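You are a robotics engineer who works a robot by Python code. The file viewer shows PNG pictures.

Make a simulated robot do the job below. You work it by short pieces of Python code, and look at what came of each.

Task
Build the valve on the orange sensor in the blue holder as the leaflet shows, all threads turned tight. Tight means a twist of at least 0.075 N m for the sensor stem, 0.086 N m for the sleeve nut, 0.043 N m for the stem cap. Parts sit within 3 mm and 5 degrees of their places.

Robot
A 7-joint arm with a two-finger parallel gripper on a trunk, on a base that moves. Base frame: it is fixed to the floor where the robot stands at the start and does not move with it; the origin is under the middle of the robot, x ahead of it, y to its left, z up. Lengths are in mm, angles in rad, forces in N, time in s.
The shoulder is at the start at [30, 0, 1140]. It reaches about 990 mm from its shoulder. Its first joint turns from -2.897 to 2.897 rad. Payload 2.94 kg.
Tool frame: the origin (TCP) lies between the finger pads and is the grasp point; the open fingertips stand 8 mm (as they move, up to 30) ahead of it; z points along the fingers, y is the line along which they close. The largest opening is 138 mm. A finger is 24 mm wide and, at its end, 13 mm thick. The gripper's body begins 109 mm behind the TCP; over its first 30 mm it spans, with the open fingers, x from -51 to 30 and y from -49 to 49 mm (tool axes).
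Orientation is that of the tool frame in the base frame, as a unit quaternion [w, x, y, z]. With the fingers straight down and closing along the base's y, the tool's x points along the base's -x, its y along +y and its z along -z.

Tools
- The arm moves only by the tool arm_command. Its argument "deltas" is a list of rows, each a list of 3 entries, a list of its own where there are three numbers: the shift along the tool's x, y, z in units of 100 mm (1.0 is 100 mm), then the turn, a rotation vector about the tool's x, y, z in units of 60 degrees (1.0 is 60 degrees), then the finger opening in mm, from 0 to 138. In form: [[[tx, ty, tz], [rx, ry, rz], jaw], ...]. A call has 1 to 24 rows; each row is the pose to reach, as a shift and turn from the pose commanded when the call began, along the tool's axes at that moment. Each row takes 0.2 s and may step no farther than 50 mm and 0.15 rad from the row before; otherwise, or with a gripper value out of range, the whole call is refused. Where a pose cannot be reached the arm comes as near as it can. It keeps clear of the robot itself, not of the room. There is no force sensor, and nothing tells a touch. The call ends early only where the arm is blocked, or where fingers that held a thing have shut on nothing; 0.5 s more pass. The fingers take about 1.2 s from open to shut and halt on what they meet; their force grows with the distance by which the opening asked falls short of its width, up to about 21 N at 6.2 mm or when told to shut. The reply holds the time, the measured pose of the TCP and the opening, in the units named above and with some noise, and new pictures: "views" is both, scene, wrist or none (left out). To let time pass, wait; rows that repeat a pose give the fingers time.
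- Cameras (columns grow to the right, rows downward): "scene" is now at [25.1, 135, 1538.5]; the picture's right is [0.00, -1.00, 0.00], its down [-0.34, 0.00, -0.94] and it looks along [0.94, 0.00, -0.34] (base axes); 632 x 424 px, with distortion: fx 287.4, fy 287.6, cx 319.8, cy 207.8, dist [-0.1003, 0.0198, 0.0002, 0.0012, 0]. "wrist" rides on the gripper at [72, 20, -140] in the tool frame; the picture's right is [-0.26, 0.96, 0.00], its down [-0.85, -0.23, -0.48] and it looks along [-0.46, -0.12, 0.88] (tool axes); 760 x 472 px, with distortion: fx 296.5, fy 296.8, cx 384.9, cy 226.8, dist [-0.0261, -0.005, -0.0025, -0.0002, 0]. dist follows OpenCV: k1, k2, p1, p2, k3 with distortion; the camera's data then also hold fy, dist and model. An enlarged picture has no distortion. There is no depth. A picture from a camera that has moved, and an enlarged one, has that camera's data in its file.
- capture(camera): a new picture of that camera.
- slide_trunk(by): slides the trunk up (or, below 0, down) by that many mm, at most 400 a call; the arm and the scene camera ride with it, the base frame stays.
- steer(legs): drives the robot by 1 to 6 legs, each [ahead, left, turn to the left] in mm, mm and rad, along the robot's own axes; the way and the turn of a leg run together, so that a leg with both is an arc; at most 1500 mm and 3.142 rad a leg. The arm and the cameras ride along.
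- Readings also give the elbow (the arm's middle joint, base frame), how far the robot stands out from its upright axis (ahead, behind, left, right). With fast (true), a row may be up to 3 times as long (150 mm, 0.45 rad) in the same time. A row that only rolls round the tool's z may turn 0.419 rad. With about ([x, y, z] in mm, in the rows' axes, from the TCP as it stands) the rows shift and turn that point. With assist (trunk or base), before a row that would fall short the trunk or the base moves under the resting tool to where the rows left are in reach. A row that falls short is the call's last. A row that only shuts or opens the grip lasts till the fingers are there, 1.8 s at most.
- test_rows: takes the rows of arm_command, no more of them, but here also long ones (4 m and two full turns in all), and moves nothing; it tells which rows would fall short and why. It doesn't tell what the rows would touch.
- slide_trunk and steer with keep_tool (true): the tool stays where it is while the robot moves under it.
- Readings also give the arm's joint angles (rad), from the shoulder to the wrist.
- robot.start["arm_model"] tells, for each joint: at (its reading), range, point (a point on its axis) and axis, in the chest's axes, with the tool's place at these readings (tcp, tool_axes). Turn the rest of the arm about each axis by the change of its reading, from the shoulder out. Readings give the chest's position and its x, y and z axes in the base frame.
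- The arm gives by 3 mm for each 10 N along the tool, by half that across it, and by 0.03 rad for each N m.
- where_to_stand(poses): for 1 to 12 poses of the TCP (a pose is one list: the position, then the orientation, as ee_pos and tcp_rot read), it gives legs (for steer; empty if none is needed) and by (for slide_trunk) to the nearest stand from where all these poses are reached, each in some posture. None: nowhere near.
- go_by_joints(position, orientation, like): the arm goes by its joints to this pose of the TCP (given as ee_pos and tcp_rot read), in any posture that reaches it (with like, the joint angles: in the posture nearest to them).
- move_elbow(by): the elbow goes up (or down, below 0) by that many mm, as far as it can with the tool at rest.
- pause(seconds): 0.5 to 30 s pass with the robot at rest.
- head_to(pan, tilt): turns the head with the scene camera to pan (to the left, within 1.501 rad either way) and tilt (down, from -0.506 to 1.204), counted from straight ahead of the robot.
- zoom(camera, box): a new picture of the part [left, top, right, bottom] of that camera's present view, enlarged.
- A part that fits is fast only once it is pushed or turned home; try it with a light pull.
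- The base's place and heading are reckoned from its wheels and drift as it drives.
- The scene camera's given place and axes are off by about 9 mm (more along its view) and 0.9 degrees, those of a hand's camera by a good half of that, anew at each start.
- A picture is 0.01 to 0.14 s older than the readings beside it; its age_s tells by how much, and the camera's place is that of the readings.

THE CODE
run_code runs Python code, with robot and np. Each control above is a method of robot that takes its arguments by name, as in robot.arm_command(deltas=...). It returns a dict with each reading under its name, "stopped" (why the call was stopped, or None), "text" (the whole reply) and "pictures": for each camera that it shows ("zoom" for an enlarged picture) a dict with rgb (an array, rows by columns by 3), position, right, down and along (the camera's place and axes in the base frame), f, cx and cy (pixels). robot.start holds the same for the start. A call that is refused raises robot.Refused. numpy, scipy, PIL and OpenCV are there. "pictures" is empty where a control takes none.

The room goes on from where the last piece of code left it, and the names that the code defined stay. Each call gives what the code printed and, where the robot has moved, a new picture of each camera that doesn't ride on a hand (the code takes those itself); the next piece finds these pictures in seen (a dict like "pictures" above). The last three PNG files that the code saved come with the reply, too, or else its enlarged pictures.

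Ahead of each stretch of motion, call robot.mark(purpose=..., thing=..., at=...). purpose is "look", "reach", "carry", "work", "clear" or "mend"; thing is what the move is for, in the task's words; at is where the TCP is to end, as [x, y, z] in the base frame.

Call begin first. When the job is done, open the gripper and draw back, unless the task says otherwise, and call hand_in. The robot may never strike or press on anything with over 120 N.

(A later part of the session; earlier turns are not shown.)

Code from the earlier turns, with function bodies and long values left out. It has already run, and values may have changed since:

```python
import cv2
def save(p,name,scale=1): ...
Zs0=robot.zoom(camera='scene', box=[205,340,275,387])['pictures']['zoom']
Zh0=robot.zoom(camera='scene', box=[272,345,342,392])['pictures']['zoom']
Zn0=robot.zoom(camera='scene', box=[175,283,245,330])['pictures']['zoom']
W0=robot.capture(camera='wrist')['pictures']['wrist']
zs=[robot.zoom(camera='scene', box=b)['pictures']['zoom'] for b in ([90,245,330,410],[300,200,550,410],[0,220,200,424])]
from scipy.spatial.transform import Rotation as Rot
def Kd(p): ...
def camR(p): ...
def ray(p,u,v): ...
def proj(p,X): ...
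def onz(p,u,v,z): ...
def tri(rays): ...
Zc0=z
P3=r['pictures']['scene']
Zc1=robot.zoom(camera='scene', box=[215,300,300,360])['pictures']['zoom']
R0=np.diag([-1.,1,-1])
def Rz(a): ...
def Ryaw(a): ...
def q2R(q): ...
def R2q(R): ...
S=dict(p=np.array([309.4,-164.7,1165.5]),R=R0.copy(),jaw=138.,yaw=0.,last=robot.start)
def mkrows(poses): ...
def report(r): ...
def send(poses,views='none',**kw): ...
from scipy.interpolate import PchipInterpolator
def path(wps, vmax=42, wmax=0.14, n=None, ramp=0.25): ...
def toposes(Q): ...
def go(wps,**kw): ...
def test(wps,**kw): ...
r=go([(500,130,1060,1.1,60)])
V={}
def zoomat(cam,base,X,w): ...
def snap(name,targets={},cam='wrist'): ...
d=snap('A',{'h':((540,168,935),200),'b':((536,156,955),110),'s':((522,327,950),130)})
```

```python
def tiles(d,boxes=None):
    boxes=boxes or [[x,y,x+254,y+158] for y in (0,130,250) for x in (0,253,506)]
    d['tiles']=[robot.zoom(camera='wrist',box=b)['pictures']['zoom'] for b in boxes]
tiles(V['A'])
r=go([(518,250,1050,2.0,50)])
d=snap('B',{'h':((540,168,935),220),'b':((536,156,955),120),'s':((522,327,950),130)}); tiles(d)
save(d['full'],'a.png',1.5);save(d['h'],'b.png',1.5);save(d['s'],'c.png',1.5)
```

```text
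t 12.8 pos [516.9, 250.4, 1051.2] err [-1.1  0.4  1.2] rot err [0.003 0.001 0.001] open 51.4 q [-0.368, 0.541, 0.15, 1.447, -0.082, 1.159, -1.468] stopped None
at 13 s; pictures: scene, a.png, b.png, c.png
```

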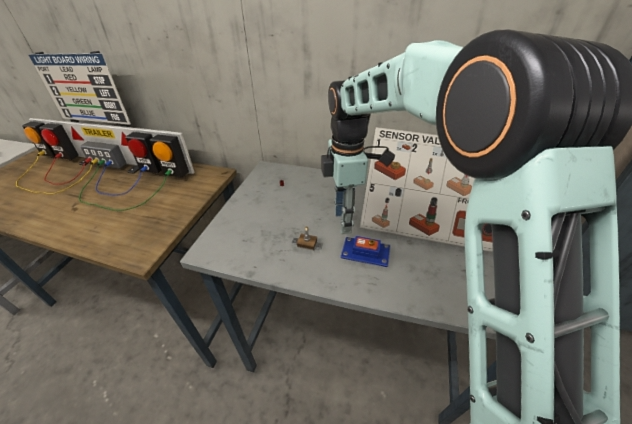

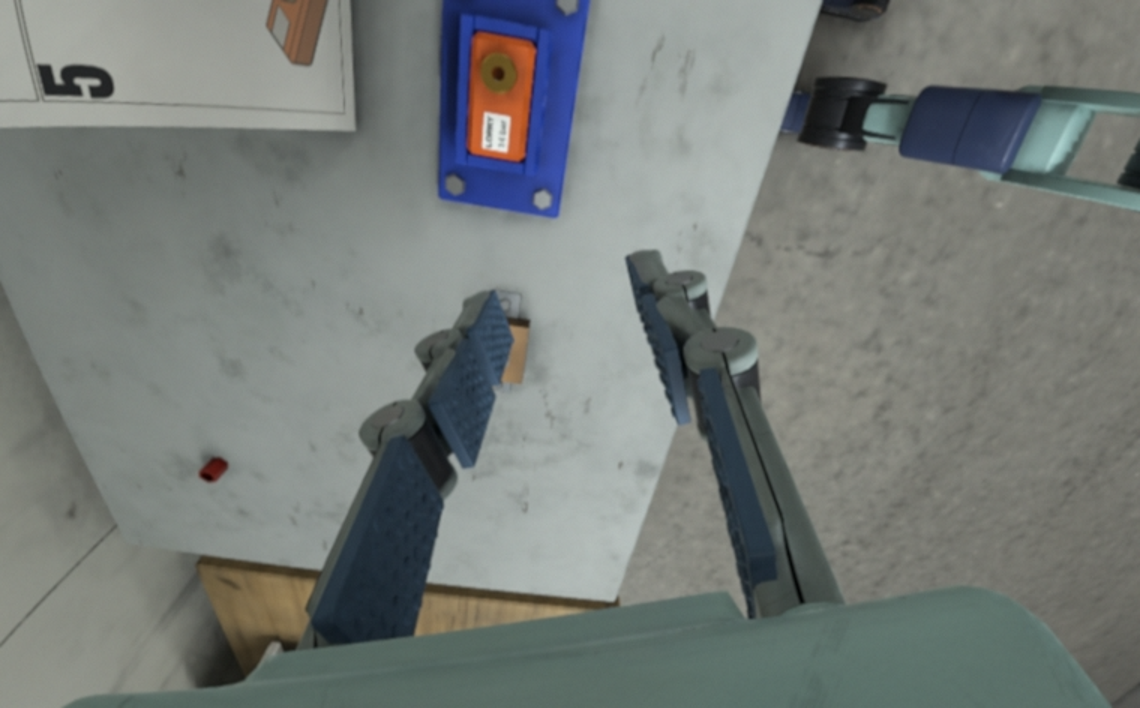

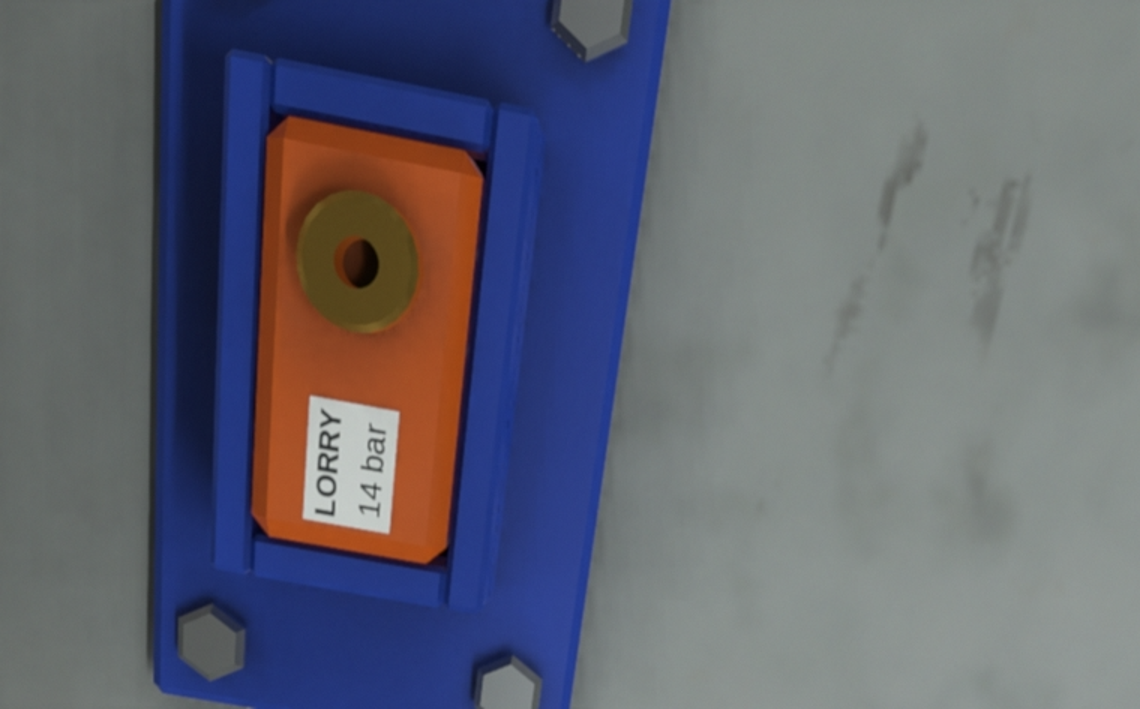

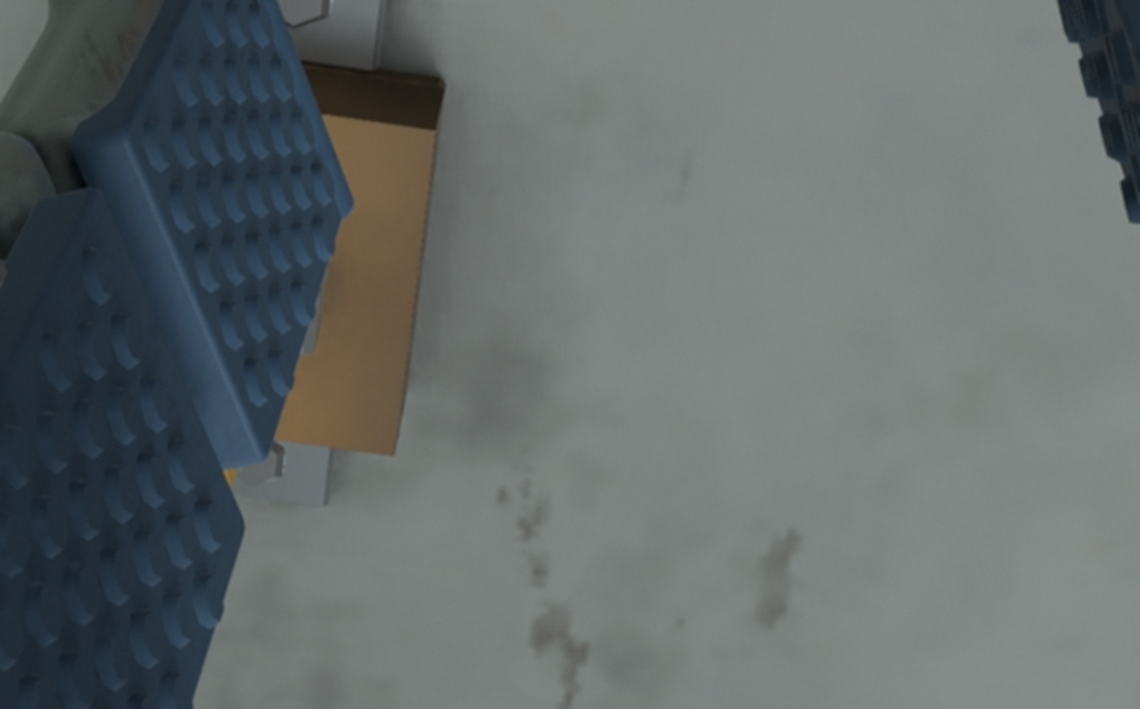

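```python
A,B=V['A'],V['B']
k=1/1.5
print('boss',tri([ray(A['h'],470*k,440*k),ray(B['h'],357*k,262*k)]))
print('bolt',tri([ray(A['h'],600*k,631*k),ray(B['h'],208*k,643*k)]))
print('block corner',tri([ray(A['s'],388*k,158*k),ray(B['s'],436*k,129*k)]))
print('stem top',tri([ray(A['s'],461*k,578*k),ray(Zs0,317,141)]))
Xs=np.array([onz(A['s'],u*k,v*k,935) for u,v in [(325,372),(351,326),(414,316),(450,350)]]);print(Xs)
e=np.diff(Xs,axis=0);print(np.degrees(np.arctan2(e[:,1],e[:,0])),np.linalg.norm(e,axis=1),(Xs[0]+Xs[3])/2)
```

```text
boss (array([572.309, 171.897, 920.797]), [np.float64(1.3420499900420844), np.float64(1.342049990042019)])
bolt (array([601.339, 239.78 , 884.028]), [np.float64(1.8784960758141895), np.float64(1.8784960758142848)])
block corner (array([541.012, 337.332, 884.319]), [np.float64(1.7050299043701094), np.float64(1.7050299043703623)])
stem top (array([548.288, 336.994, 959.79 ]), [np.float64(3.8642460657466575), np.float64(3.8642460657465385)])
[[553.646 322.182 935.   ]
 [546.062 317.665 935.   ]
 [538.575 321.98  935.   ]
 [538.396 330.465 935.   ]]
[-149.223  150.048   91.203] [8.827 8.641 8.487] [546.021 326.324 935.   ]
at 13 s; pictures: none, as the robot has not moved
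```

```python
from scipy.optimize import least_squares
from scipy.sparse import lil_matrix
OBS=[]   # (view, camtype, point, origin, Rcam, dir in cam, sigma)
def add(view,cam,p,name,u,v,sig=1.0):
    o,w=ray(p,u,v);Rc=camR(p); U,_,Vt=np.linalg.svd(Rc);Rc=U@Vt
    OBS.append((view,cam,name,o,Rc,Rc.T@w,sig/p['f']))
for n,u,v in [('boss',470,440),('bBL',600,631),('bFL',797,481),('bFR',438,118),('l1',571,467),('l2',635,529),('l3',584,570),('l4',517,511)]: add('A','w',A['h'],n,u*k,v*k)
for n,u,v in [('boss',357,262),('bBL',208,643),('l1',400,411),('l2',389,534),('l3',303,519),('l4',310,395)]: add('B','w',B['h'],n,u*k,v*k)
for n,u,v in [('kFR',388,158),('kBR',177,297),('kBL',362,470),('stop',461,578),('kb',222,148)]: add('A','w',A['s'],n,u*k,v*k,1.5)
for n,u,v in [('kFR',436,129),('kFL',395,455)]: add('B','w',B['s'],n,u*k,v*k,1.5)
for n,u,v in [('boss',355,554),('bBL',158,561),('bBR',488,565),('bFL',136,720),('bFR',489,724),('l1',293,591),('l2',234,590),('l3',238,551),('l4',295,552)]: add('P0','s',Zh0,n,u,v-421,1.5)
for n,u,v in [('kFR',397,319),('kFL',236,318),('kBL',274,208),('kBR',426,210),('stop',317,141),('kb',446,286)]: add('P0','s',Zs0,n,u,v,1.5)
add('W0','w',W0,'tFR',461/1.5,311/1.5,1.5);add('P1','s',zs[1],'tFR',756/1.5,590/1.5,2);add('P3','s',Zc1,'tFR',541,312,4)
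add('W0','w',W0,'lfBR',616/1.5,469/1.5,1);add('P1','s',zs[1],'lfBR',492/1.5,323/1.5,1.5)
add('W0','w',W0,'lfTL',1126/1.5,697/1.5,1.5);add('P1','s',zs[1],'lfTL',102/1.5,40/1.5,1.5)
add('W0','w',W0,'lfBL',873/1.5,421/1.5,30);add('P1','s',zs[1],'lfBL',97/1.5,316/1.5,1.5);add('A','w',A['full'],'lfBL',506/1.5,414/1.5,1);add('B','w',B['full'],'lfBL',355/1.5,130/1.5,1)
add('W0','w',W0,'bFL',1006/1.5,309/1.5,1)
add('W0','w',Zc0,'cap',315,209,2);add('P3','s',Zc1,'cap',297,201,2)
add('P1','s',zs[0],'tFL',52/1.5,550/1.5,2);add('A','w',A['full'],'tFL',979/1.5,531/1.5,1.5);add('B','w',B['full'],'tFL',617/1.5,600/1.5,1.5)
add('P1','s',zs[0],'boss',860/1.5,290/1.5,1);add('P1','s',zs[0],'bFL',773/1.5,353/1.5,1)
add('P0','s',Zn0,'nut',326,1028-842,2);add('B','w',B['full'],'nut',208/1.5,474/1.5,1)
CAL={'w':np.zeros(6),'s':np.zeros(6)};PT={};VE={}
def rv2R(v): return Rot.from_rotvec(v).as_matrix()
def BA(obs=None,sp=0.4,sr=0.0015,verbose=True):
    obs=obs or OBS
    from collections import Counter
    cnt=Counter(o[2] for o in obs); obs=[o for o in obs if cnt[o[2]]>1]
    views=sorted({o[0] for o in obs});pts=sorted({o[2] for o in obs})
    pidx={p:i for i,p in enumerate(pts)}
    vi=np.array([views.index(o[0]) for o in obs]);pi=np.array([pidx[o[2]] for o in obs]);ci=np.array([0 if o[1]=='w' else 1 for o in obs])
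    O=np.array([o[3] for o in obs]);RC=np.array([o[4] for o in obs]);D=np.array([o[5] for o in obs]);SG=np.array([o[6] for o in obs])
    X0=np.array([PT[p] if p in PT else tri([(o[3],o[4]@o[5]) for o in obs if o[2]==p])[0] for p in pts])
    tab=np.array([i for i,p in enumerate(pts) if p.startswith('t')],int)
    nv=len(views);n0=15+6*nv
    x0=np.r_[CAL['w'],CAL['s'],PT.get('_zt',885),0,0,np.concatenate([VE.get(v,np.zeros(6)) for v in views]),X0.ravel()]
    def f(x):
        c=x[:12].reshape(2,6);ve=x[15:n0].reshape(-1,6);X=x[n0:].reshape(-1,3)
        e=c[ci]+ve[vi]
        Xc=np.einsum('nij,ni->nj',RC,X[pi]-O)-e[:,:3]
        Xc=Rot.from_rotvec(-e[:,3:]).apply(Xc)
        r=(Xc[:,:2]/Xc[:,2:]-D[:,:2]/D[:,2:])/SG[:,None]
        return np.r_[r.ravel(),(X[tab,2]-x[12]-x[13]*(X[tab,0]-560)-x[14]*(X[tab,1]-200))/np.array([0.2 if pts[i].startswith('t_') else 2 for i in tab]),c[0]/([3.5]*3+[.006]*3),c[1]/([6,6,9]+[.01]*3),(x[12]-885)/100,x[13:15]/0.002,(ve/([sp]*3+[sr]*3)).ravel()]
    n=len(obs);J=lil_matrix((2*n+len(tab)+n0,len(x0)))
    for i in range(n):
        J[2*i:2*i+2,6*ci[i]:6*ci[i]+6]=1;J[2*i:2*i+2,15+6*vi[i]:21+6*vi[i]]=1;J[2*i:2*i+2,n0+3*pi[i]:n0+3*pi[i]+3]=1
    for j,i in enumerate(tab): J[2*n+j,12:15]=1;J[2*n+j,n0+3*i:n0+3*i+3]=1
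    for j in range(n0): J[2*n+len(tab)+j,j]=1
    xs=np.r_[([1]*3+[.003]*3)*2,1,.003,.003,([1]*3+[.003]*3)*nv,np.ones(X0.size)]
    # damped Gauss-Newton with robust weights
    from scipy.optimize._numdiff import approx_derivative,group_columns
    import scipy.sparse as sps, scipy.sparse.linalg as spl
    J=J.tocsr();g=group_columns(J);x=x0.copy()
    for it in range(25):
        r=f(x);w=np.ones(len(r));w[:2*n+len(tab)]=1/np.sqrt(1+(r[:2*n+len(tab)]/(2 if it>4 else 20))**2)
        Jm=sps.diags(w)@approx_derivative(f,x,method='2-point',abs_step=xs*1e-4,sparsity=(J,g))
        H=(Jm.T@Jm+sps.diags(1e-6/xs**2)).tocsc();dx=spl.spsolve(H,-Jm.T@(w*r));x+=dx
        if it>6 and abs(dx/xs).max()<2e-3:break
    CAL['w']=x[:6];CAL['s']=x[6:12];PT['_zt']=x[12];PT['_tilt']=x[13:15]
    for i,v in enumerate(views): VE[v]=x[15+6*i:21+6*i]
    for i,p in enumerate(pts): PT[p]=x[n0+3*i:n0+3*i+3]
    r=f(x)[:2*n].reshape(-1,2);lu=spl.splu(H)
    sd=lambda idx:np.array([np.sqrt(lu.solve(np.eye(1,len(x),i)[0])[i]) for i in idx])
    if verbose:
        print('n',n,'med',np.median(np.linalg.norm(r,axis=1)),'w',x[:3],x[3:6]*1e3,'sd',sd(range(3)),sd(range(3,6))*1e3,'s',x[6:9],x[9:12]*1e3,'zt',x[12],sd([12]),x[13:15]*1e3)
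        for v in views: print(' ',v,VE[v][:3],VE[v][3:]*1e3)
        for i,p in enumerate(pts):
            if '_' not in p: print(p,PT[p],'sd',sd(range(n0+3*i,n0+3*i+3)),'res',np.round(np.linalg.norm(r[pi==i],axis=1),1))
BA()
```

```text
n 56 med 0.507174307842849 w [3.027 1.117 2.848] [-4.755 -0.391 -0.846] sd [1.433 1.996 2.834] [3.702 3.251 3.952] s [-7.701 -6.455  1.957] [ -2.232 -15.439  -4.717] zt 880.4632439899168 [5.174] [0.    0.028]
  A [-0.243  0.039  0.183] [-0.106 -1.584  1.004]
  B [ 0.201  0.002 -0.065] [-0.289  0.644 -0.606]
  P0 [-0.07  -0.083 -0.016] [ 0.419 -0.72   0.141]
  P1 [-0.008  0.055  0.007] [-0.535 -0.146 -0.015]
  P3 [ 0.044 -0.001  0.013] [ 0.066  0.518 -0.233]
  W0 [ 0.081 -0.026 -0.08 ] [ 0.097  0.916 -0.451]
bBL [596.847 240.369 891.711] sd [1.877 1.465 4.114] res [0.7 0.9 0.5]
bFL [539.909 239.91  892.019] sd [1.528 1.34  3.942] res [0.6 0.8 0.9 0. ]
bFR [539.882 132.554 892.737] sd [1.651 1.308 4.191] res [0.5 0.9]
boss [568.421 174.303 927.748] sd [1.669 1.302 3.872] res [1.  0.6 0.8 0.2]
cap [ 507.762 -277.661  895.848] sd [ 7.683  4.357 11.068] res [0.2 0.3]
kBL [577.713 383.187 895.975] sd [1.951 1.943 4.059] res [0.2 0.2]
kBR [577.388 332.526 896.681] sd [1.857 1.724 4.032] res [0.5 0.7]
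kFL [537.789 382.916 896.318] sd [1.732 1.786 3.939] res [0.3 0.4]
kFR [537.668 332.055 896.757] sd [1.596 1.558 3.911] res [1.2 0.9 0.6]
kb [558.596 322.239 885.467] sd [1.735 1.628 4.047] res [0.2 0.2]
l1 [561.092 193.417 921.166] sd [1.616 1.278 3.88 ] res [0.3 0.2 0.3]
l2 [561.156 211.746 921.388] sd [1.615 1.292 3.873] res [0.4 0.1 0.8]
l3 [575.075 211.832 921.575] sd [1.709 1.34  3.909] res [1.  0.6 0.9]
l4 [575.36  193.563 921.139] sd [1.713 1.326 3.918] res [0.7 0.3 0.6]
lfBL [660.46  218.108 886.241] sd [3.222 1.983 5.835] res [2.2 0.3 0.2 0.1]
lfBR [ 654.145 -205.002  887.684] sd [8.844 3.615 9.563] res [0.5 0.6]
lfTL [ 811.941  216.625 1146.772] sd [6.418 3.792 4.16 ] res [0.1 0.1]
nut [819.195 537.178 894.614] sd [5.765 4.642 5.82 ] res [1.1 1.4]
stop [557.441 357.467 948.111] sd [1.703 1.759 3.734] res [0.4 0.6]
tFL [396.931 686.137 880.505] sd [2.696 4.683 4.837] res [0.4 0.3 0.7]
tFR [ 397.194 -313.042  880.419] sd [3.025 3.325 5.617] res [0.6 0.4 0.2]
at 13 s; pictures: none, as the robot has not moved
```

```python
robot.mark(purpose='reach',thing='sensor stem',at=[557.5,357.5,929])
r=go([(557.5,357.5,995,np.radians(150),36)])
d=snap('C',{'h':((568,190,900),240),'s':((557,357,915),130),'f':((557,357,965),200)}); tiles(d)
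save(d['full'],'a.png',1.5);save(d['h'],'b.png',1.5);save(d['s'],'c.png',1.5)
```

```text
t 14.5 pos [558.4, 358.9, 994.6] err [ 0.9  1.4 -0.4] rot err [-0.004  0.001 -0.002] open 35.6 q [-0.48, 0.878, 0.239, 1.033, -0.195, 1.255, -1.92] stopped None
at 14 s; pictures: scene, a.png, b.png, c.png
```

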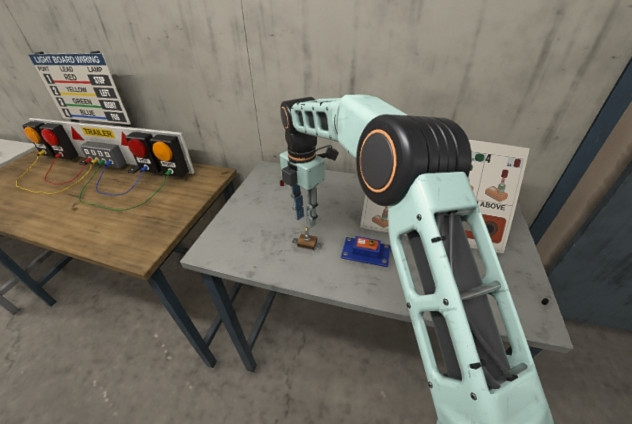

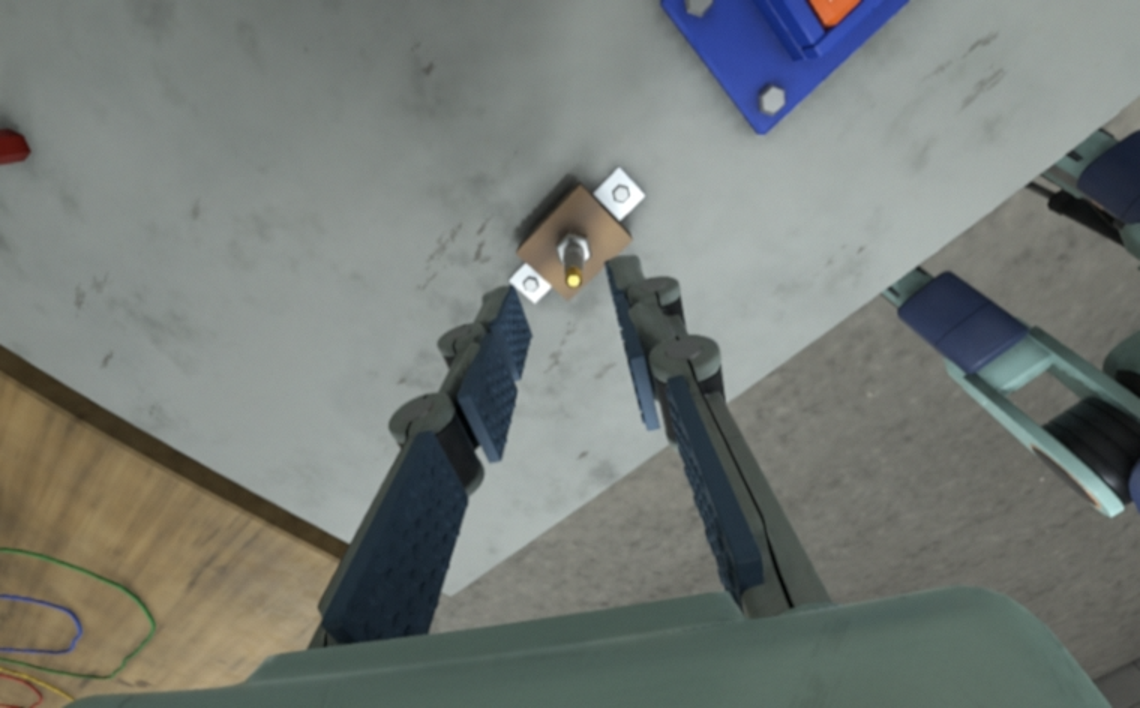

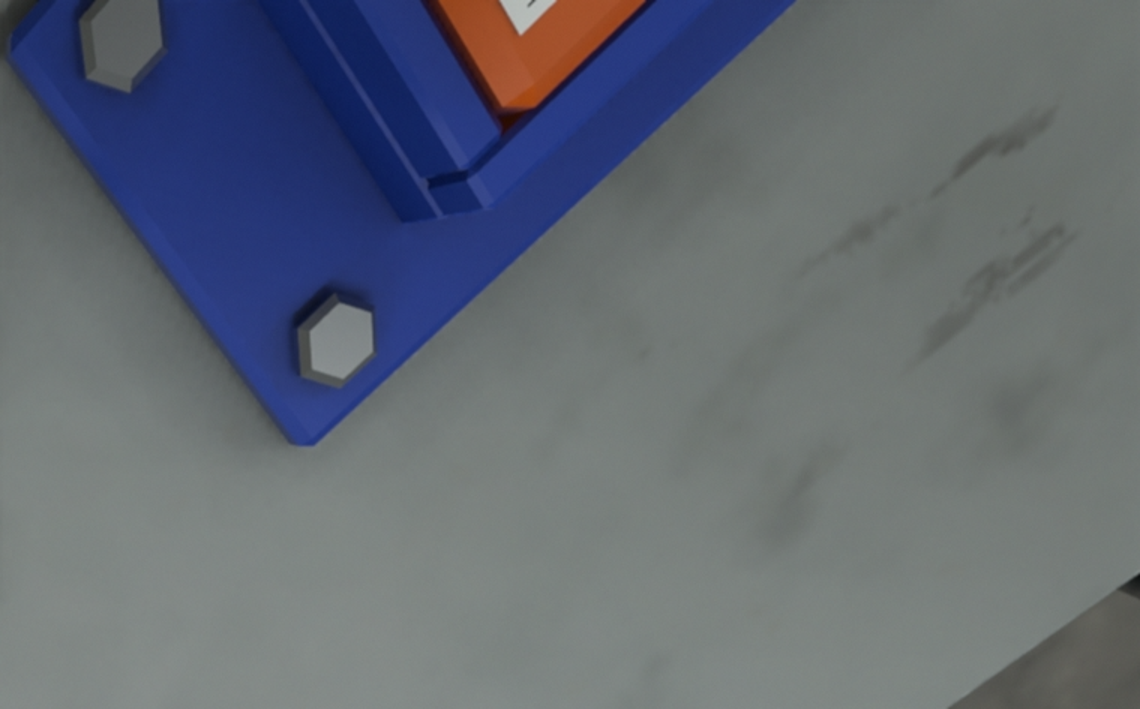

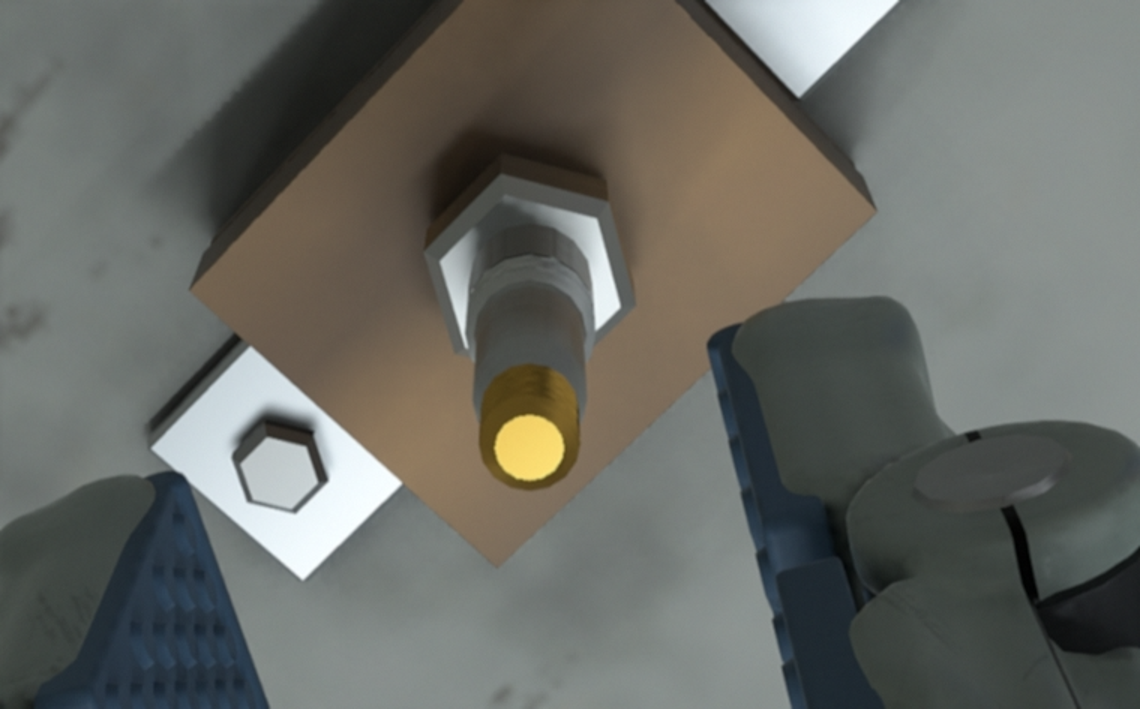

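```python
C=V['C']
for n,u,v in [('kBL',191,290),('kFL',497,568),('kFR',877,209),('stop',529.5,447.5)]: add('C','w',C['s'],n,u*k,v*k,1.5)
for n,u,v in [('bFL',341,340),('l2',520,35),('bBL',127,33)]: add('C','w',C['h'],n,u*k,v*k,1.5)
def fix(p,view=None,cam='w'):
    e=CAL[cam]+(VE.get(view,np.zeros(6)) if view else 0)
    Rc=camR(p);U,_,Vt=np.linalg.svd(Rc);Rc=U@Vt
    q=dict(p);q['position']=np.array(p['position'])+Rc@e[:3];R=Rc@rv2R(e[3:]);q['right'],q['down'],q['along']=R.T
    return q
def ortho(pics,z,x0,x1,y0,y1,res=0.5):
    xs=np.arange(x0,x1,res);ys=np.arange(y0,y1,res);G=np.stack(np.meshgrid(xs,ys,indexing='ij'),-1);G=np.concatenate([G,np.full(G.shape[:2]+(1,),z)],-1)
    out=np.zeros(G.shape[:2]+(3,),np.float32);own=-np.ones(G.shape[:2],int);best=np.zeros(G.shape[:2])
    for i,p in enumerate(pics):
        Xc=(G-p['position'])@camR(p);zz=np.maximum(Xc[...,2],1e-3)
        u=(p['f']*Xc[...,0]/zz+p['cx']).astype(np.float32);v=(p['f']*Xc[...,1]/zz+p['cy']).astype(np.float32)
        H,Wd=p['rgb'].shape[:2];m=np.minimum(np.minimum(u,Wd-1-u),np.minimum(v,H-1-v));ok=m>best
        im=cv2.remap(cv2.GaussianBlur(p['rgb'].astype(np.float32),(0,0),0.8),u,v,cv2.INTER_LINEAR)
        out[ok]=im[ok];own[ok]=i;best[ok]=m[ok]
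    return out,own
def matchtable(views,reg,tag,res=0.5,hw=28,sr=12,step=44):
    global OBS
    OBS[:]=[o for o in OBS if not o[2].startswith('t_'+tag)]
    for p in [p for p in PT if p.startswith('t_'+tag)]: del PT[p]
    z=PT['_zt'];I={}
    for v in views:
        pics=[]
        for p in V[v]['tiles']:
            q=fix(p,v);pics.append(q)
        hp=None;best=None
        acc=0;wsum=0
        for q in pics:
            o,own=ortho([q],z,*reg,res);m=(own>=0).astype(np.float32)
            g=np.log(o.mean(-1)+1)*m
            h=cv2.GaussianBlur(g,(0,0),1.2)/np.maximum(cv2.GaussianBlur(m,(0,0),1.2),1e-3)-cv2.GaussianBlur(g,(0,0),6)/np.maximum(cv2.GaussianBlur(m,(0,0),6),1e-3)
            sat=(o.max(-1)-o.min(-1))/(o.max(-1)+1);m=m*(sat<0.2)
            acc=acc+h*m;wsum=wsum+m
        I[v]=((acc/np.maximum(wsum,1)).astype(np.float32),wsum>0)
    n=0;Hh,Ww=I[views[0]][0].shape;M=hw+sr
    for i in range(M,Hh-M-1,step):
        for j in range(M,Ww-M-1,step):
            ok=[v for v in views if I[v][1][i-M:i+M+1,j-M:j+M+1].all()]
            bestm=[]
            for ref in ok[:-1]:
                T=I[ref][0][i-hw:i+hw+1,j-hw:j+hw+1];ms=[(ref,0,0)]
                if abs(T).max()>0.3: continue
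                for v in ok:
                    if v==ref: continue
                    c=cv2.matchTemplate(I[v][0][i-M:i+M+1,j-M:j+M+1],T,cv2.TM_CCOEFF_NORMED);a,b=np.unravel_index(c.argmax(),c.shape)
                    if c[a,b]<0.8 or min(a,b)==0 or max(a,b)==2*sr: continue
                    Hs=np.array([[c[a+1,b]+c[a-1,b]-2*c[a,b],(c[a+1,b+1]+c[a-1,b-1]-c[a+1,b-1]-c[a-1,b+1])/4],[0,c[a,b+1]+c[a,b-1]-2*c[a,b]]]);Hs[1,0]=Hs[0,1]
                    if np.linalg.eigvalsh(Hs).max()>-0.015: continue
                    dd=-np.linalg.solve(Hs,[(c[a+1,b]-c[a-1,b])/2,(c[a,b+1]-c[a,b-1])/2])
                    ms.append((v,a-sr+dd[0],b-sr+dd[1]))
                if len(ms)>len(bestm):bestm=ms
            if len(bestm)>1:
                for v,da,db in bestm:
                    X=np.array([reg[0]+(i+da)*res,reg[2]+(j+db)*res,z]);p=V[v]['tiles'][0];u,vv=proj(fix(p,v),X)[0]
                    add(v,'w',p,f't_{tag}{n}',u,vv,0.6)
                n+=1
    print('matches',n)
BA(verbose=False)
for it in range(2):
    matchtable(['A','B','C'],(410,850,0,660),'a');BA(verbose=it==1)
save(C['f'],'a.png',1.5)
```

```text
matches 149
matches 153
n 405 med 0.17368461204409305 w [3.037 1.838 2.819] [-3.621 -0.158  2.738] sd [0.835 1.69  2.751] [1.235 2.128 3.236] s [-9.409 -6.004  3.091] [ -1.403 -12.688  -4.502] zt 881.8965348200682 [3.401] [-0.586 -0.331]
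  A [-0.303  0.033  0.726] [-0.286 -1.739  2.255]
  B [ 0.464 -0.081 -0.883] [ 0.431 -0.825 -1.066]
  C [-0.21   0.128  0.294] [-0.678  1.512 -0.322]
  P0 [-0.063 -0.073  0.001] [ 0.459 -0.562 -0.059]
  P1 [0.006 0.031 0.005] [-0.324  0.093  0.055]
  P3 [ 0.015  0.015 -0.   ] [-0.166  0.183 -0.097]
  W0 [ 0.088 -0.056 -0.1  ] [ 0.306  1.042 -0.695]
bBL [596.113 239.103 894.469] sd [0.999 0.952 3.421] res [0.9 1.  1.4 0.6]
bFL [539.776 239.082 894.163] sd [0.805 0.796 3.394] res [0.5 0.9 1.4 0.1 0.4]
bFR [539.123 132.502 895.293] sd [1.057 0.959 3.621] res [0.2 0.3]
boss [567.903 173.817 929.697] sd [0.942 0.924 3.393] res [0.7 0.4 0.9 0.2]
cap [ 504.042 -275.858  901.159] sd [ 7.016  3.824 10.33 ] res [0.1 0.2]
kBL [578.186 381.816 897.415] sd [1.074 1.029 3.408] res [0.4 0.4 0.3]
kBR [577.658 331.488 898.155] sd [1.138 1.113 3.508] res [0.5 0.6]
kFL [538.201 381.889 897.81 ] sd [0.955 0.941 3.392] res [0.2 0.5 0.2]
kFR [538.145 331.486 897.845] sd [0.858 0.833 3.382] res [0.8 0.4 1.4 0.5]
kb [558.857 321.277 887.095] sd [1.046 1.042 3.522] res [0.2 0.3]
l1 [560.677 192.871 923.113] sd [0.901 0.885 3.397] res [0.1 0.1 0.3]
l2 [560.966 211.217 922.916] sd [0.859 0.852 3.348] res [0.6 0.4 0.7 0.4]
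l3 [574.701 211.169 923.384] sd [0.954 0.915 3.413] res [1.2 0.6 0.7]
l4 [574.891 192.971 923.036] sd [0.959 0.925 3.415] res [0.5 0.3 0.5]
lfBL [659.865 217.129 887.89 ] sd [2.564 1.585 5.3  ] res [2.2 0.5 0.5 0.2]
lfBR [ 653.775 -205.292  888.29 ] sd [8.634 3.237 9.237] res [0.6 0.7]
lfTL [ 813.362  215.488 1147.31 ] sd [5.843 3.4   3.728] res [0.2 0.4]
nut [819.537 534.989 895.756] sd [4.639 3.414 4.955] res [1.3 1.6]
stop [558.352 356.65  948.873] sd [0.943 0.905 3.292] res [0.8 0.5 0.4]
tFL [398.961 684.54  881.854] sd [2.092 3.177 3.757] res [0.3 0.5 0.9]
tFR [ 396.574 -312.385  882.152] sd [2.294 2.401 3.995] res [0.6 0.2 0.2]
at 14 s; pictures: a.png
```

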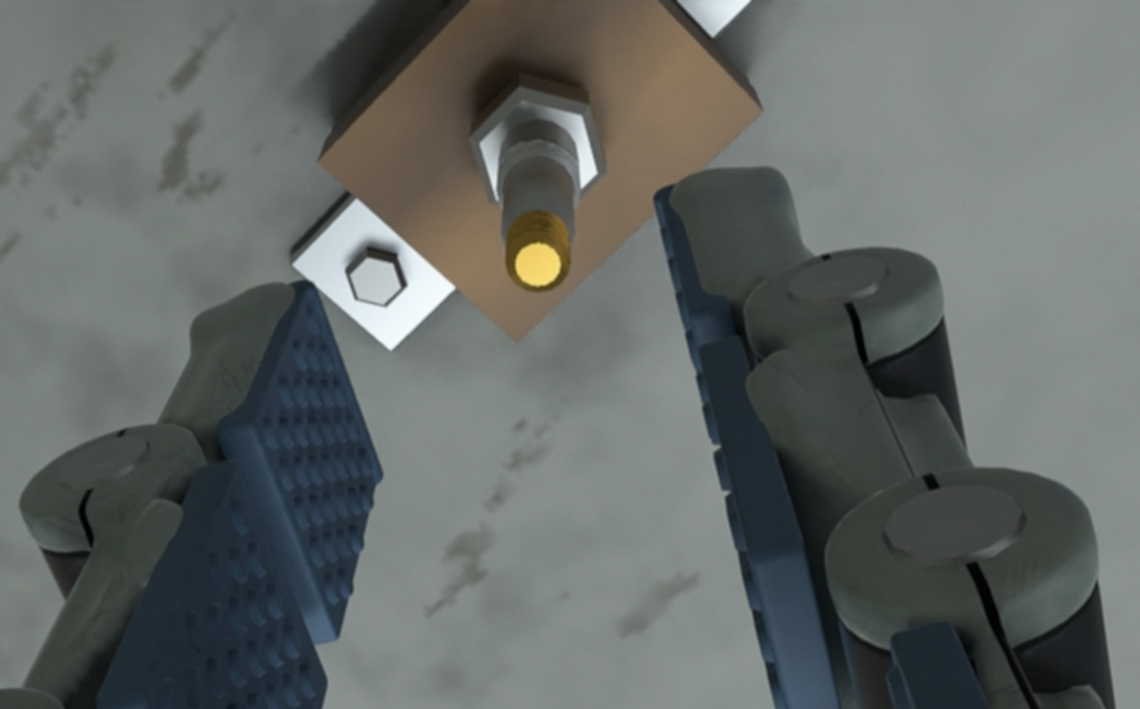

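```python
# nominal camera in tool frame
for v in 'ABC':
    p,R=V[v]['meas'];f=V[v]['full'];print(v,R.T@(f['position']-p),Rot.from_matrix(R.T@camR(f)).as_rotvec())
print(R0.T@(W0['position']-np.array([309.2,-165.1,1165.9])),Rot.from_matrix(R0.T@camR(W0)).as_rotvec())
for v in 'ABC':
    p,R=V[v]['cmd'];f=V[v]['full'];print(v,'cmd',R.T@(f['position']-p),Rot.from_matrix(R.T@camR(f)).as_rotvec())
for v in 'ABC':
    p,R=V[v]['cmd'];f=fix(V[v]['full'],v);print(v,'cmd fixed',R.T@(f['position']-p),Rot.from_matrix(R.T@camR(f)).as_rotvec())
    p,R=V[v]['meas'];print(v,'meas fixed',R.T@(f['position']-p),Rot.from_matrix(R.T@camR(f)).as_rotvec())
def toolray(d,v,key,u,vv):
    o,w=ray(fix(d[key],v),u,vv);p,R=d['meas'];return R.T@(o-p),R.T@w
def ony(r,y): o,w=r;return o+w*(y-o[1])/w[1]
def onx(r,x): o,w=r;return o+w*(x-o[0])/w[0]
for u,vv in [(312,283),(383,474),(243,424),(337,636)]: print(ony(toolray(C,'C','f',u*k,vv*k),-17.8))
for x in (8,10,12): print(onx(toolray(C,'C','f',654*k,195*k),x),onx(toolray(C,'C','f',312*k,283*k),x),onx(toolray(C,'C','f',383*k,474*k),-x))
print('A');
for x in (8,10,12): print(onx(toolray(A,'A','h',824*k,105*k),x),onx(toolray(A,'A','h',255*k,254*k),x),onx(toolray(A,'A','h',330*k,443*k),-x))
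for a,c in [((325,372),(425,251)),((351,326),(503,174)),((414,316),(609,199)),((450,350),(636,304)),((342,292),(503,155)),((403,282),(607,178))]:
    print(tri([ray(fix(A['s'],'A'),a[0]*k,a[1]*k),ray(fix(C['s'],'C'),c[0]*k,c[1]*k)]))
sc=snap('Cs',{'s':((545,345,950),100)},cam='scene');save(sc['s'],'a.png',1.5)
```

```text
A [  71.556   20.18  -140.375] [-0.347 -0.454  1.791]
B [  72.759   18.192 -139.213] [-0.347 -0.453  1.796]
C [  73.172   19.787 -140.249] [-0.348 -0.455  1.794]
[  71.7   19.4 -138.1] [-0.348 -0.456  1.795]
A cmd [  70.005   20.698 -140.9  ] [-0.343 -0.451  1.793]
B cmd [  72.342   19.031 -140.2  ] [-0.349 -0.456  1.794]
C cmd [  73.062   17.747 -140.   ] [-0.349 -0.451  1.797]
A cmd fixed [  66.084   22.465 -138.653] [-0.345 -0.455  1.798]
A meas fixed [  67.628   21.952 -138.144] [-0.349 -0.458  1.795]
B cmd fixed [  69.04   21.76 -139.34] [-0.351 -0.459  1.796]
B meas fixed [  69.457   20.918 -138.345] [-0.349 -0.457  1.797]
C cmd fixed [  69.218   19.631 -138.204] [-0.354 -0.454  1.798]
C meas fixed [  69.33    21.673 -138.449] [-0.353 -0.457  1.795]
[ 14.793 -17.8    19.815]
[ -8.058 -17.8    20.319]
[ 17.693 -17.8   -17.531]
[ -4.914 -17.8   -15.362]
[ 8.    16.992 39.058] [  8.    -22.716  39.527] [ -8.    -17.77   20.199]
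[10.    17.145 33.27 ] [ 10.    -21.269  33.723] [-10.    -18.79   24.302]
[12.    17.298 27.481] [ 12.    -19.821  27.92 ] [-12.    -19.811  28.405]
A
[ 8.    29.931 35.387] [  8.    -34.77   35.374] [ -8.    -28.872  16.947]
[10.    29.664 29.566] [ 10.    -32.868  29.554] [-10.    -30.216  21.048]
[12.    29.396 23.746] [ 12.    -30.965  23.734] [-12.    -31.56   25.149]
(array([567.707, 361.267, 899.339]), [np.float64(2.829019353997569), np.float64(2.8290193539975044)])
(array([563.248, 354.89 , 896.274]), [np.float64(1.9019359626532808), np.float64(1.9019359626532018)])
(array([553.949, 350.015, 904.32 ]), [np.float64(4.7864638117897975), np.float64(4.7864638117898926)])
(array([549.267, 352.13 , 913.481]), [np.float64(2.852593108478799), np.float64(2.8525931084788563)])
(array([563.067, 355.183, 888.405]), [np.float64(1.9268684733718338), np.float64(1.9268684733718335)])
(array([553.83 , 350.108, 896.81 ]), [np.float64(4.797355974939061), np.float64(4.797355974938994)])
at 14 s; pictures: a.png
```

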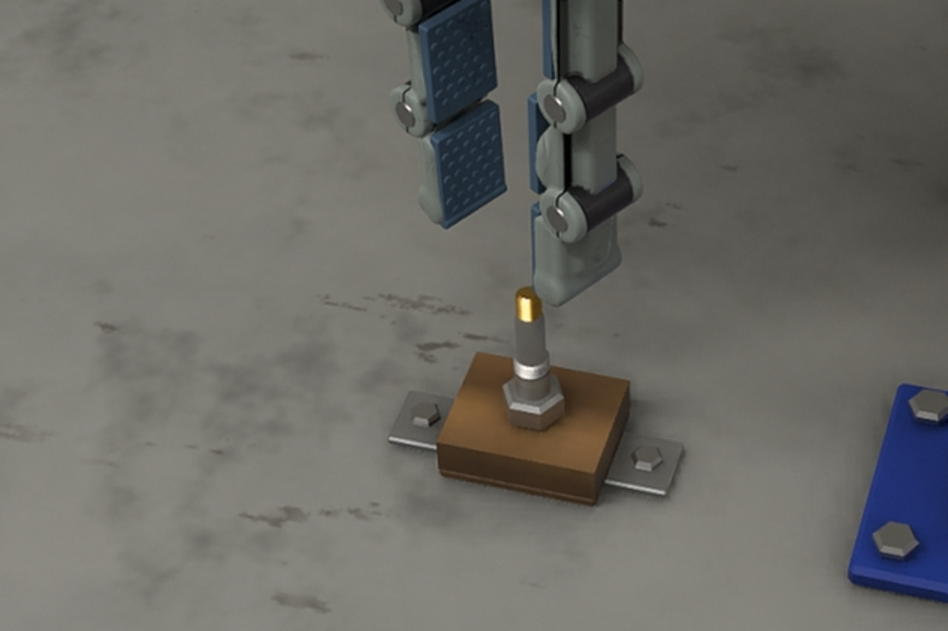

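```python
def sideview(p,ax,z0,z1,hw=15,res=0.08):
    # picture resampled on the upright plane through the axis, facing the camera
    dv=np.array(ax[:2])-p['position'][:2];dv/=np.linalg.norm(dv);t=np.array([dv[1],-dv[0],0])
    a=np.arange(-hw,hw,res);z=np.arange(z1,z0,-res)
    G=np.array([ax[0],ax[1],0])+a[None,:,None]*t+z[:,None,None]*np.array([0,0,1.])
    Xc=(G-p['position'])@camR(p)
    im=cv2.remap(p['rgb'],(p['f']*Xc[...,0]/Xc[...,2]+p['cx']).astype(np.float32),(p['f']*Xc[...,1]/Xc[...,2]+p['cy']).astype(np.float32),cv2.INTER_CUBIC)
    for zz in range(int(np.ceil(z0)),int(z1)+1):
        y=int((z1-zz)/res);cv2.line(im,(0,y),(14 if zz%5==0 else 6,y),(255,255,0),1)
        if zz%5==0: cv2.putText(im,str(zz),(16,y+4),0,0.4,(255,255,0)); cv2.circle(im,(int(hw/res),y),1,(255,0,0),-1)
    for aa in range(-int(hw),int(hw)): cv2.line(im,(int((aa+hw)/res),0),(int((aa+hw)/res),12 if aa%5==0 else 5),(255,255,0),1)
    return im
ax=(558.25,356.65)
save(np.hstack([sideview(fix(A['s'],'A'),ax,885,958),sideview(fix(sc['s'],None,'s'),ax,885,958)]),'a.png')
Xs=np.array([onz(fix(C['s'],'C'),u*k,v*k,906) for u,v in [(425,251),(503,174),(609,199),(636,304)]]);print(Xs)
e=np.diff(Xs,axis=0);print(np.degrees(np.arctan2(e[:,1],e[:,0])),np.linalg.norm(e,axis=1),(Xs[0]+Xs[3])/2,Xs[3]-Xs[0])
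for z in (898,906,907): print(z,np.array([onz(fix(A['s'],'A'),u*k,v*k,z) for u,v in [(351,326),(414,316),(342,292),(403,282)]]))
```

```text
[[566.695 361.587 906.   ]
 [566.546 351.702 906.   ]
 [558.284 346.718 906.   ]
 [549.715 351.784 906.   ]]
[ -90.866 -148.899  149.407] [9.887 9.649 9.954] [558.205 356.685 906.   ] [-16.98   -9.804   0.   ]
898 [[561.34  354.894 898.   ]
 [552.868 359.834 898.   ]
 [558.31  348.236 898.   ]
 [550.145 352.942 898.   ]]
906 [[558.377 347.614 906.   ]
 [550.131 352.422 906.   ]
 [555.428 341.133 906.   ]
 [547.481 345.714 906.   ]]
907 [[558.007 346.704 907.   ]
 [549.789 351.496 907.   ]
 [555.068 340.245 907.   ]
 [547.147 344.811 907.   ]]
at 14 s; pictures: a.png
```

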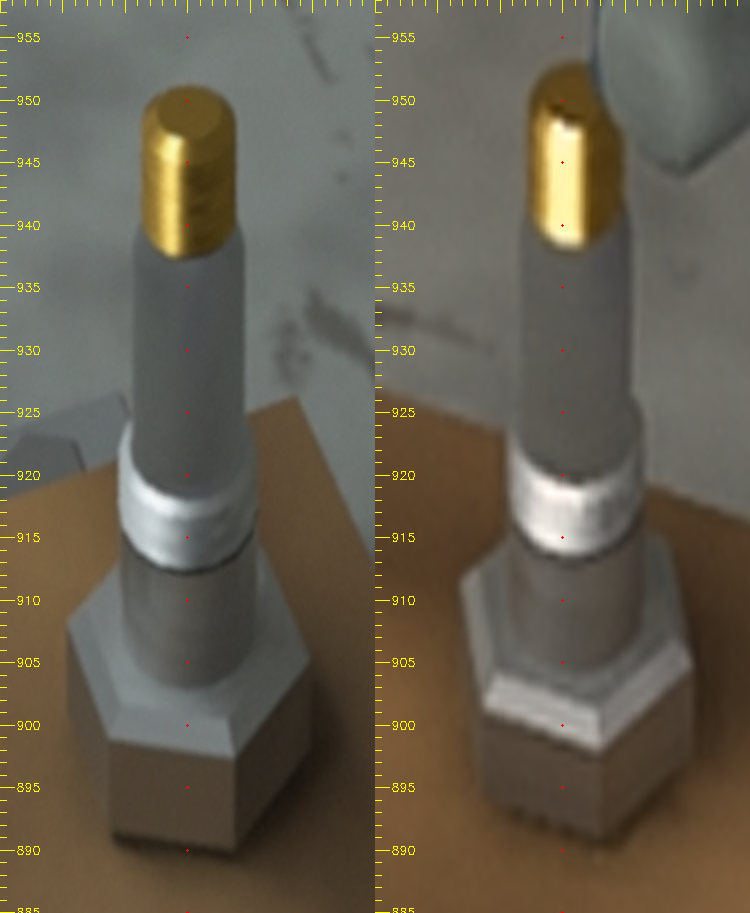

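```python
r=go([(557.2,355.2,975,np.radians(150),33),(557.2,355.2,931,np.radians(150),28)],vmax=22)
d=snap('D',{'s':((558,357,912),130),'f':((558,357,925),200)}); tiles(d)
sc=snap('Ds',{'s':((548,348,925),70)},cam='scene')
save(d['f'],'a.png',1.5);save(d['s'],'b.png',1.5);save(sc['s'],'c.png',1.5)
```

```text
t 15.7 pos [555.5, 354.1, 930.5] err [-1.7 -1.1 -0.5] rot err [-0.004  0.001 -0.002] open 28.7 q [-0.471, 0.934, 0.234, 1.119, -0.211, 1.117, -1.906] stopped None
at 16 s; pictures: scene, a.png, b.png, c.png
```

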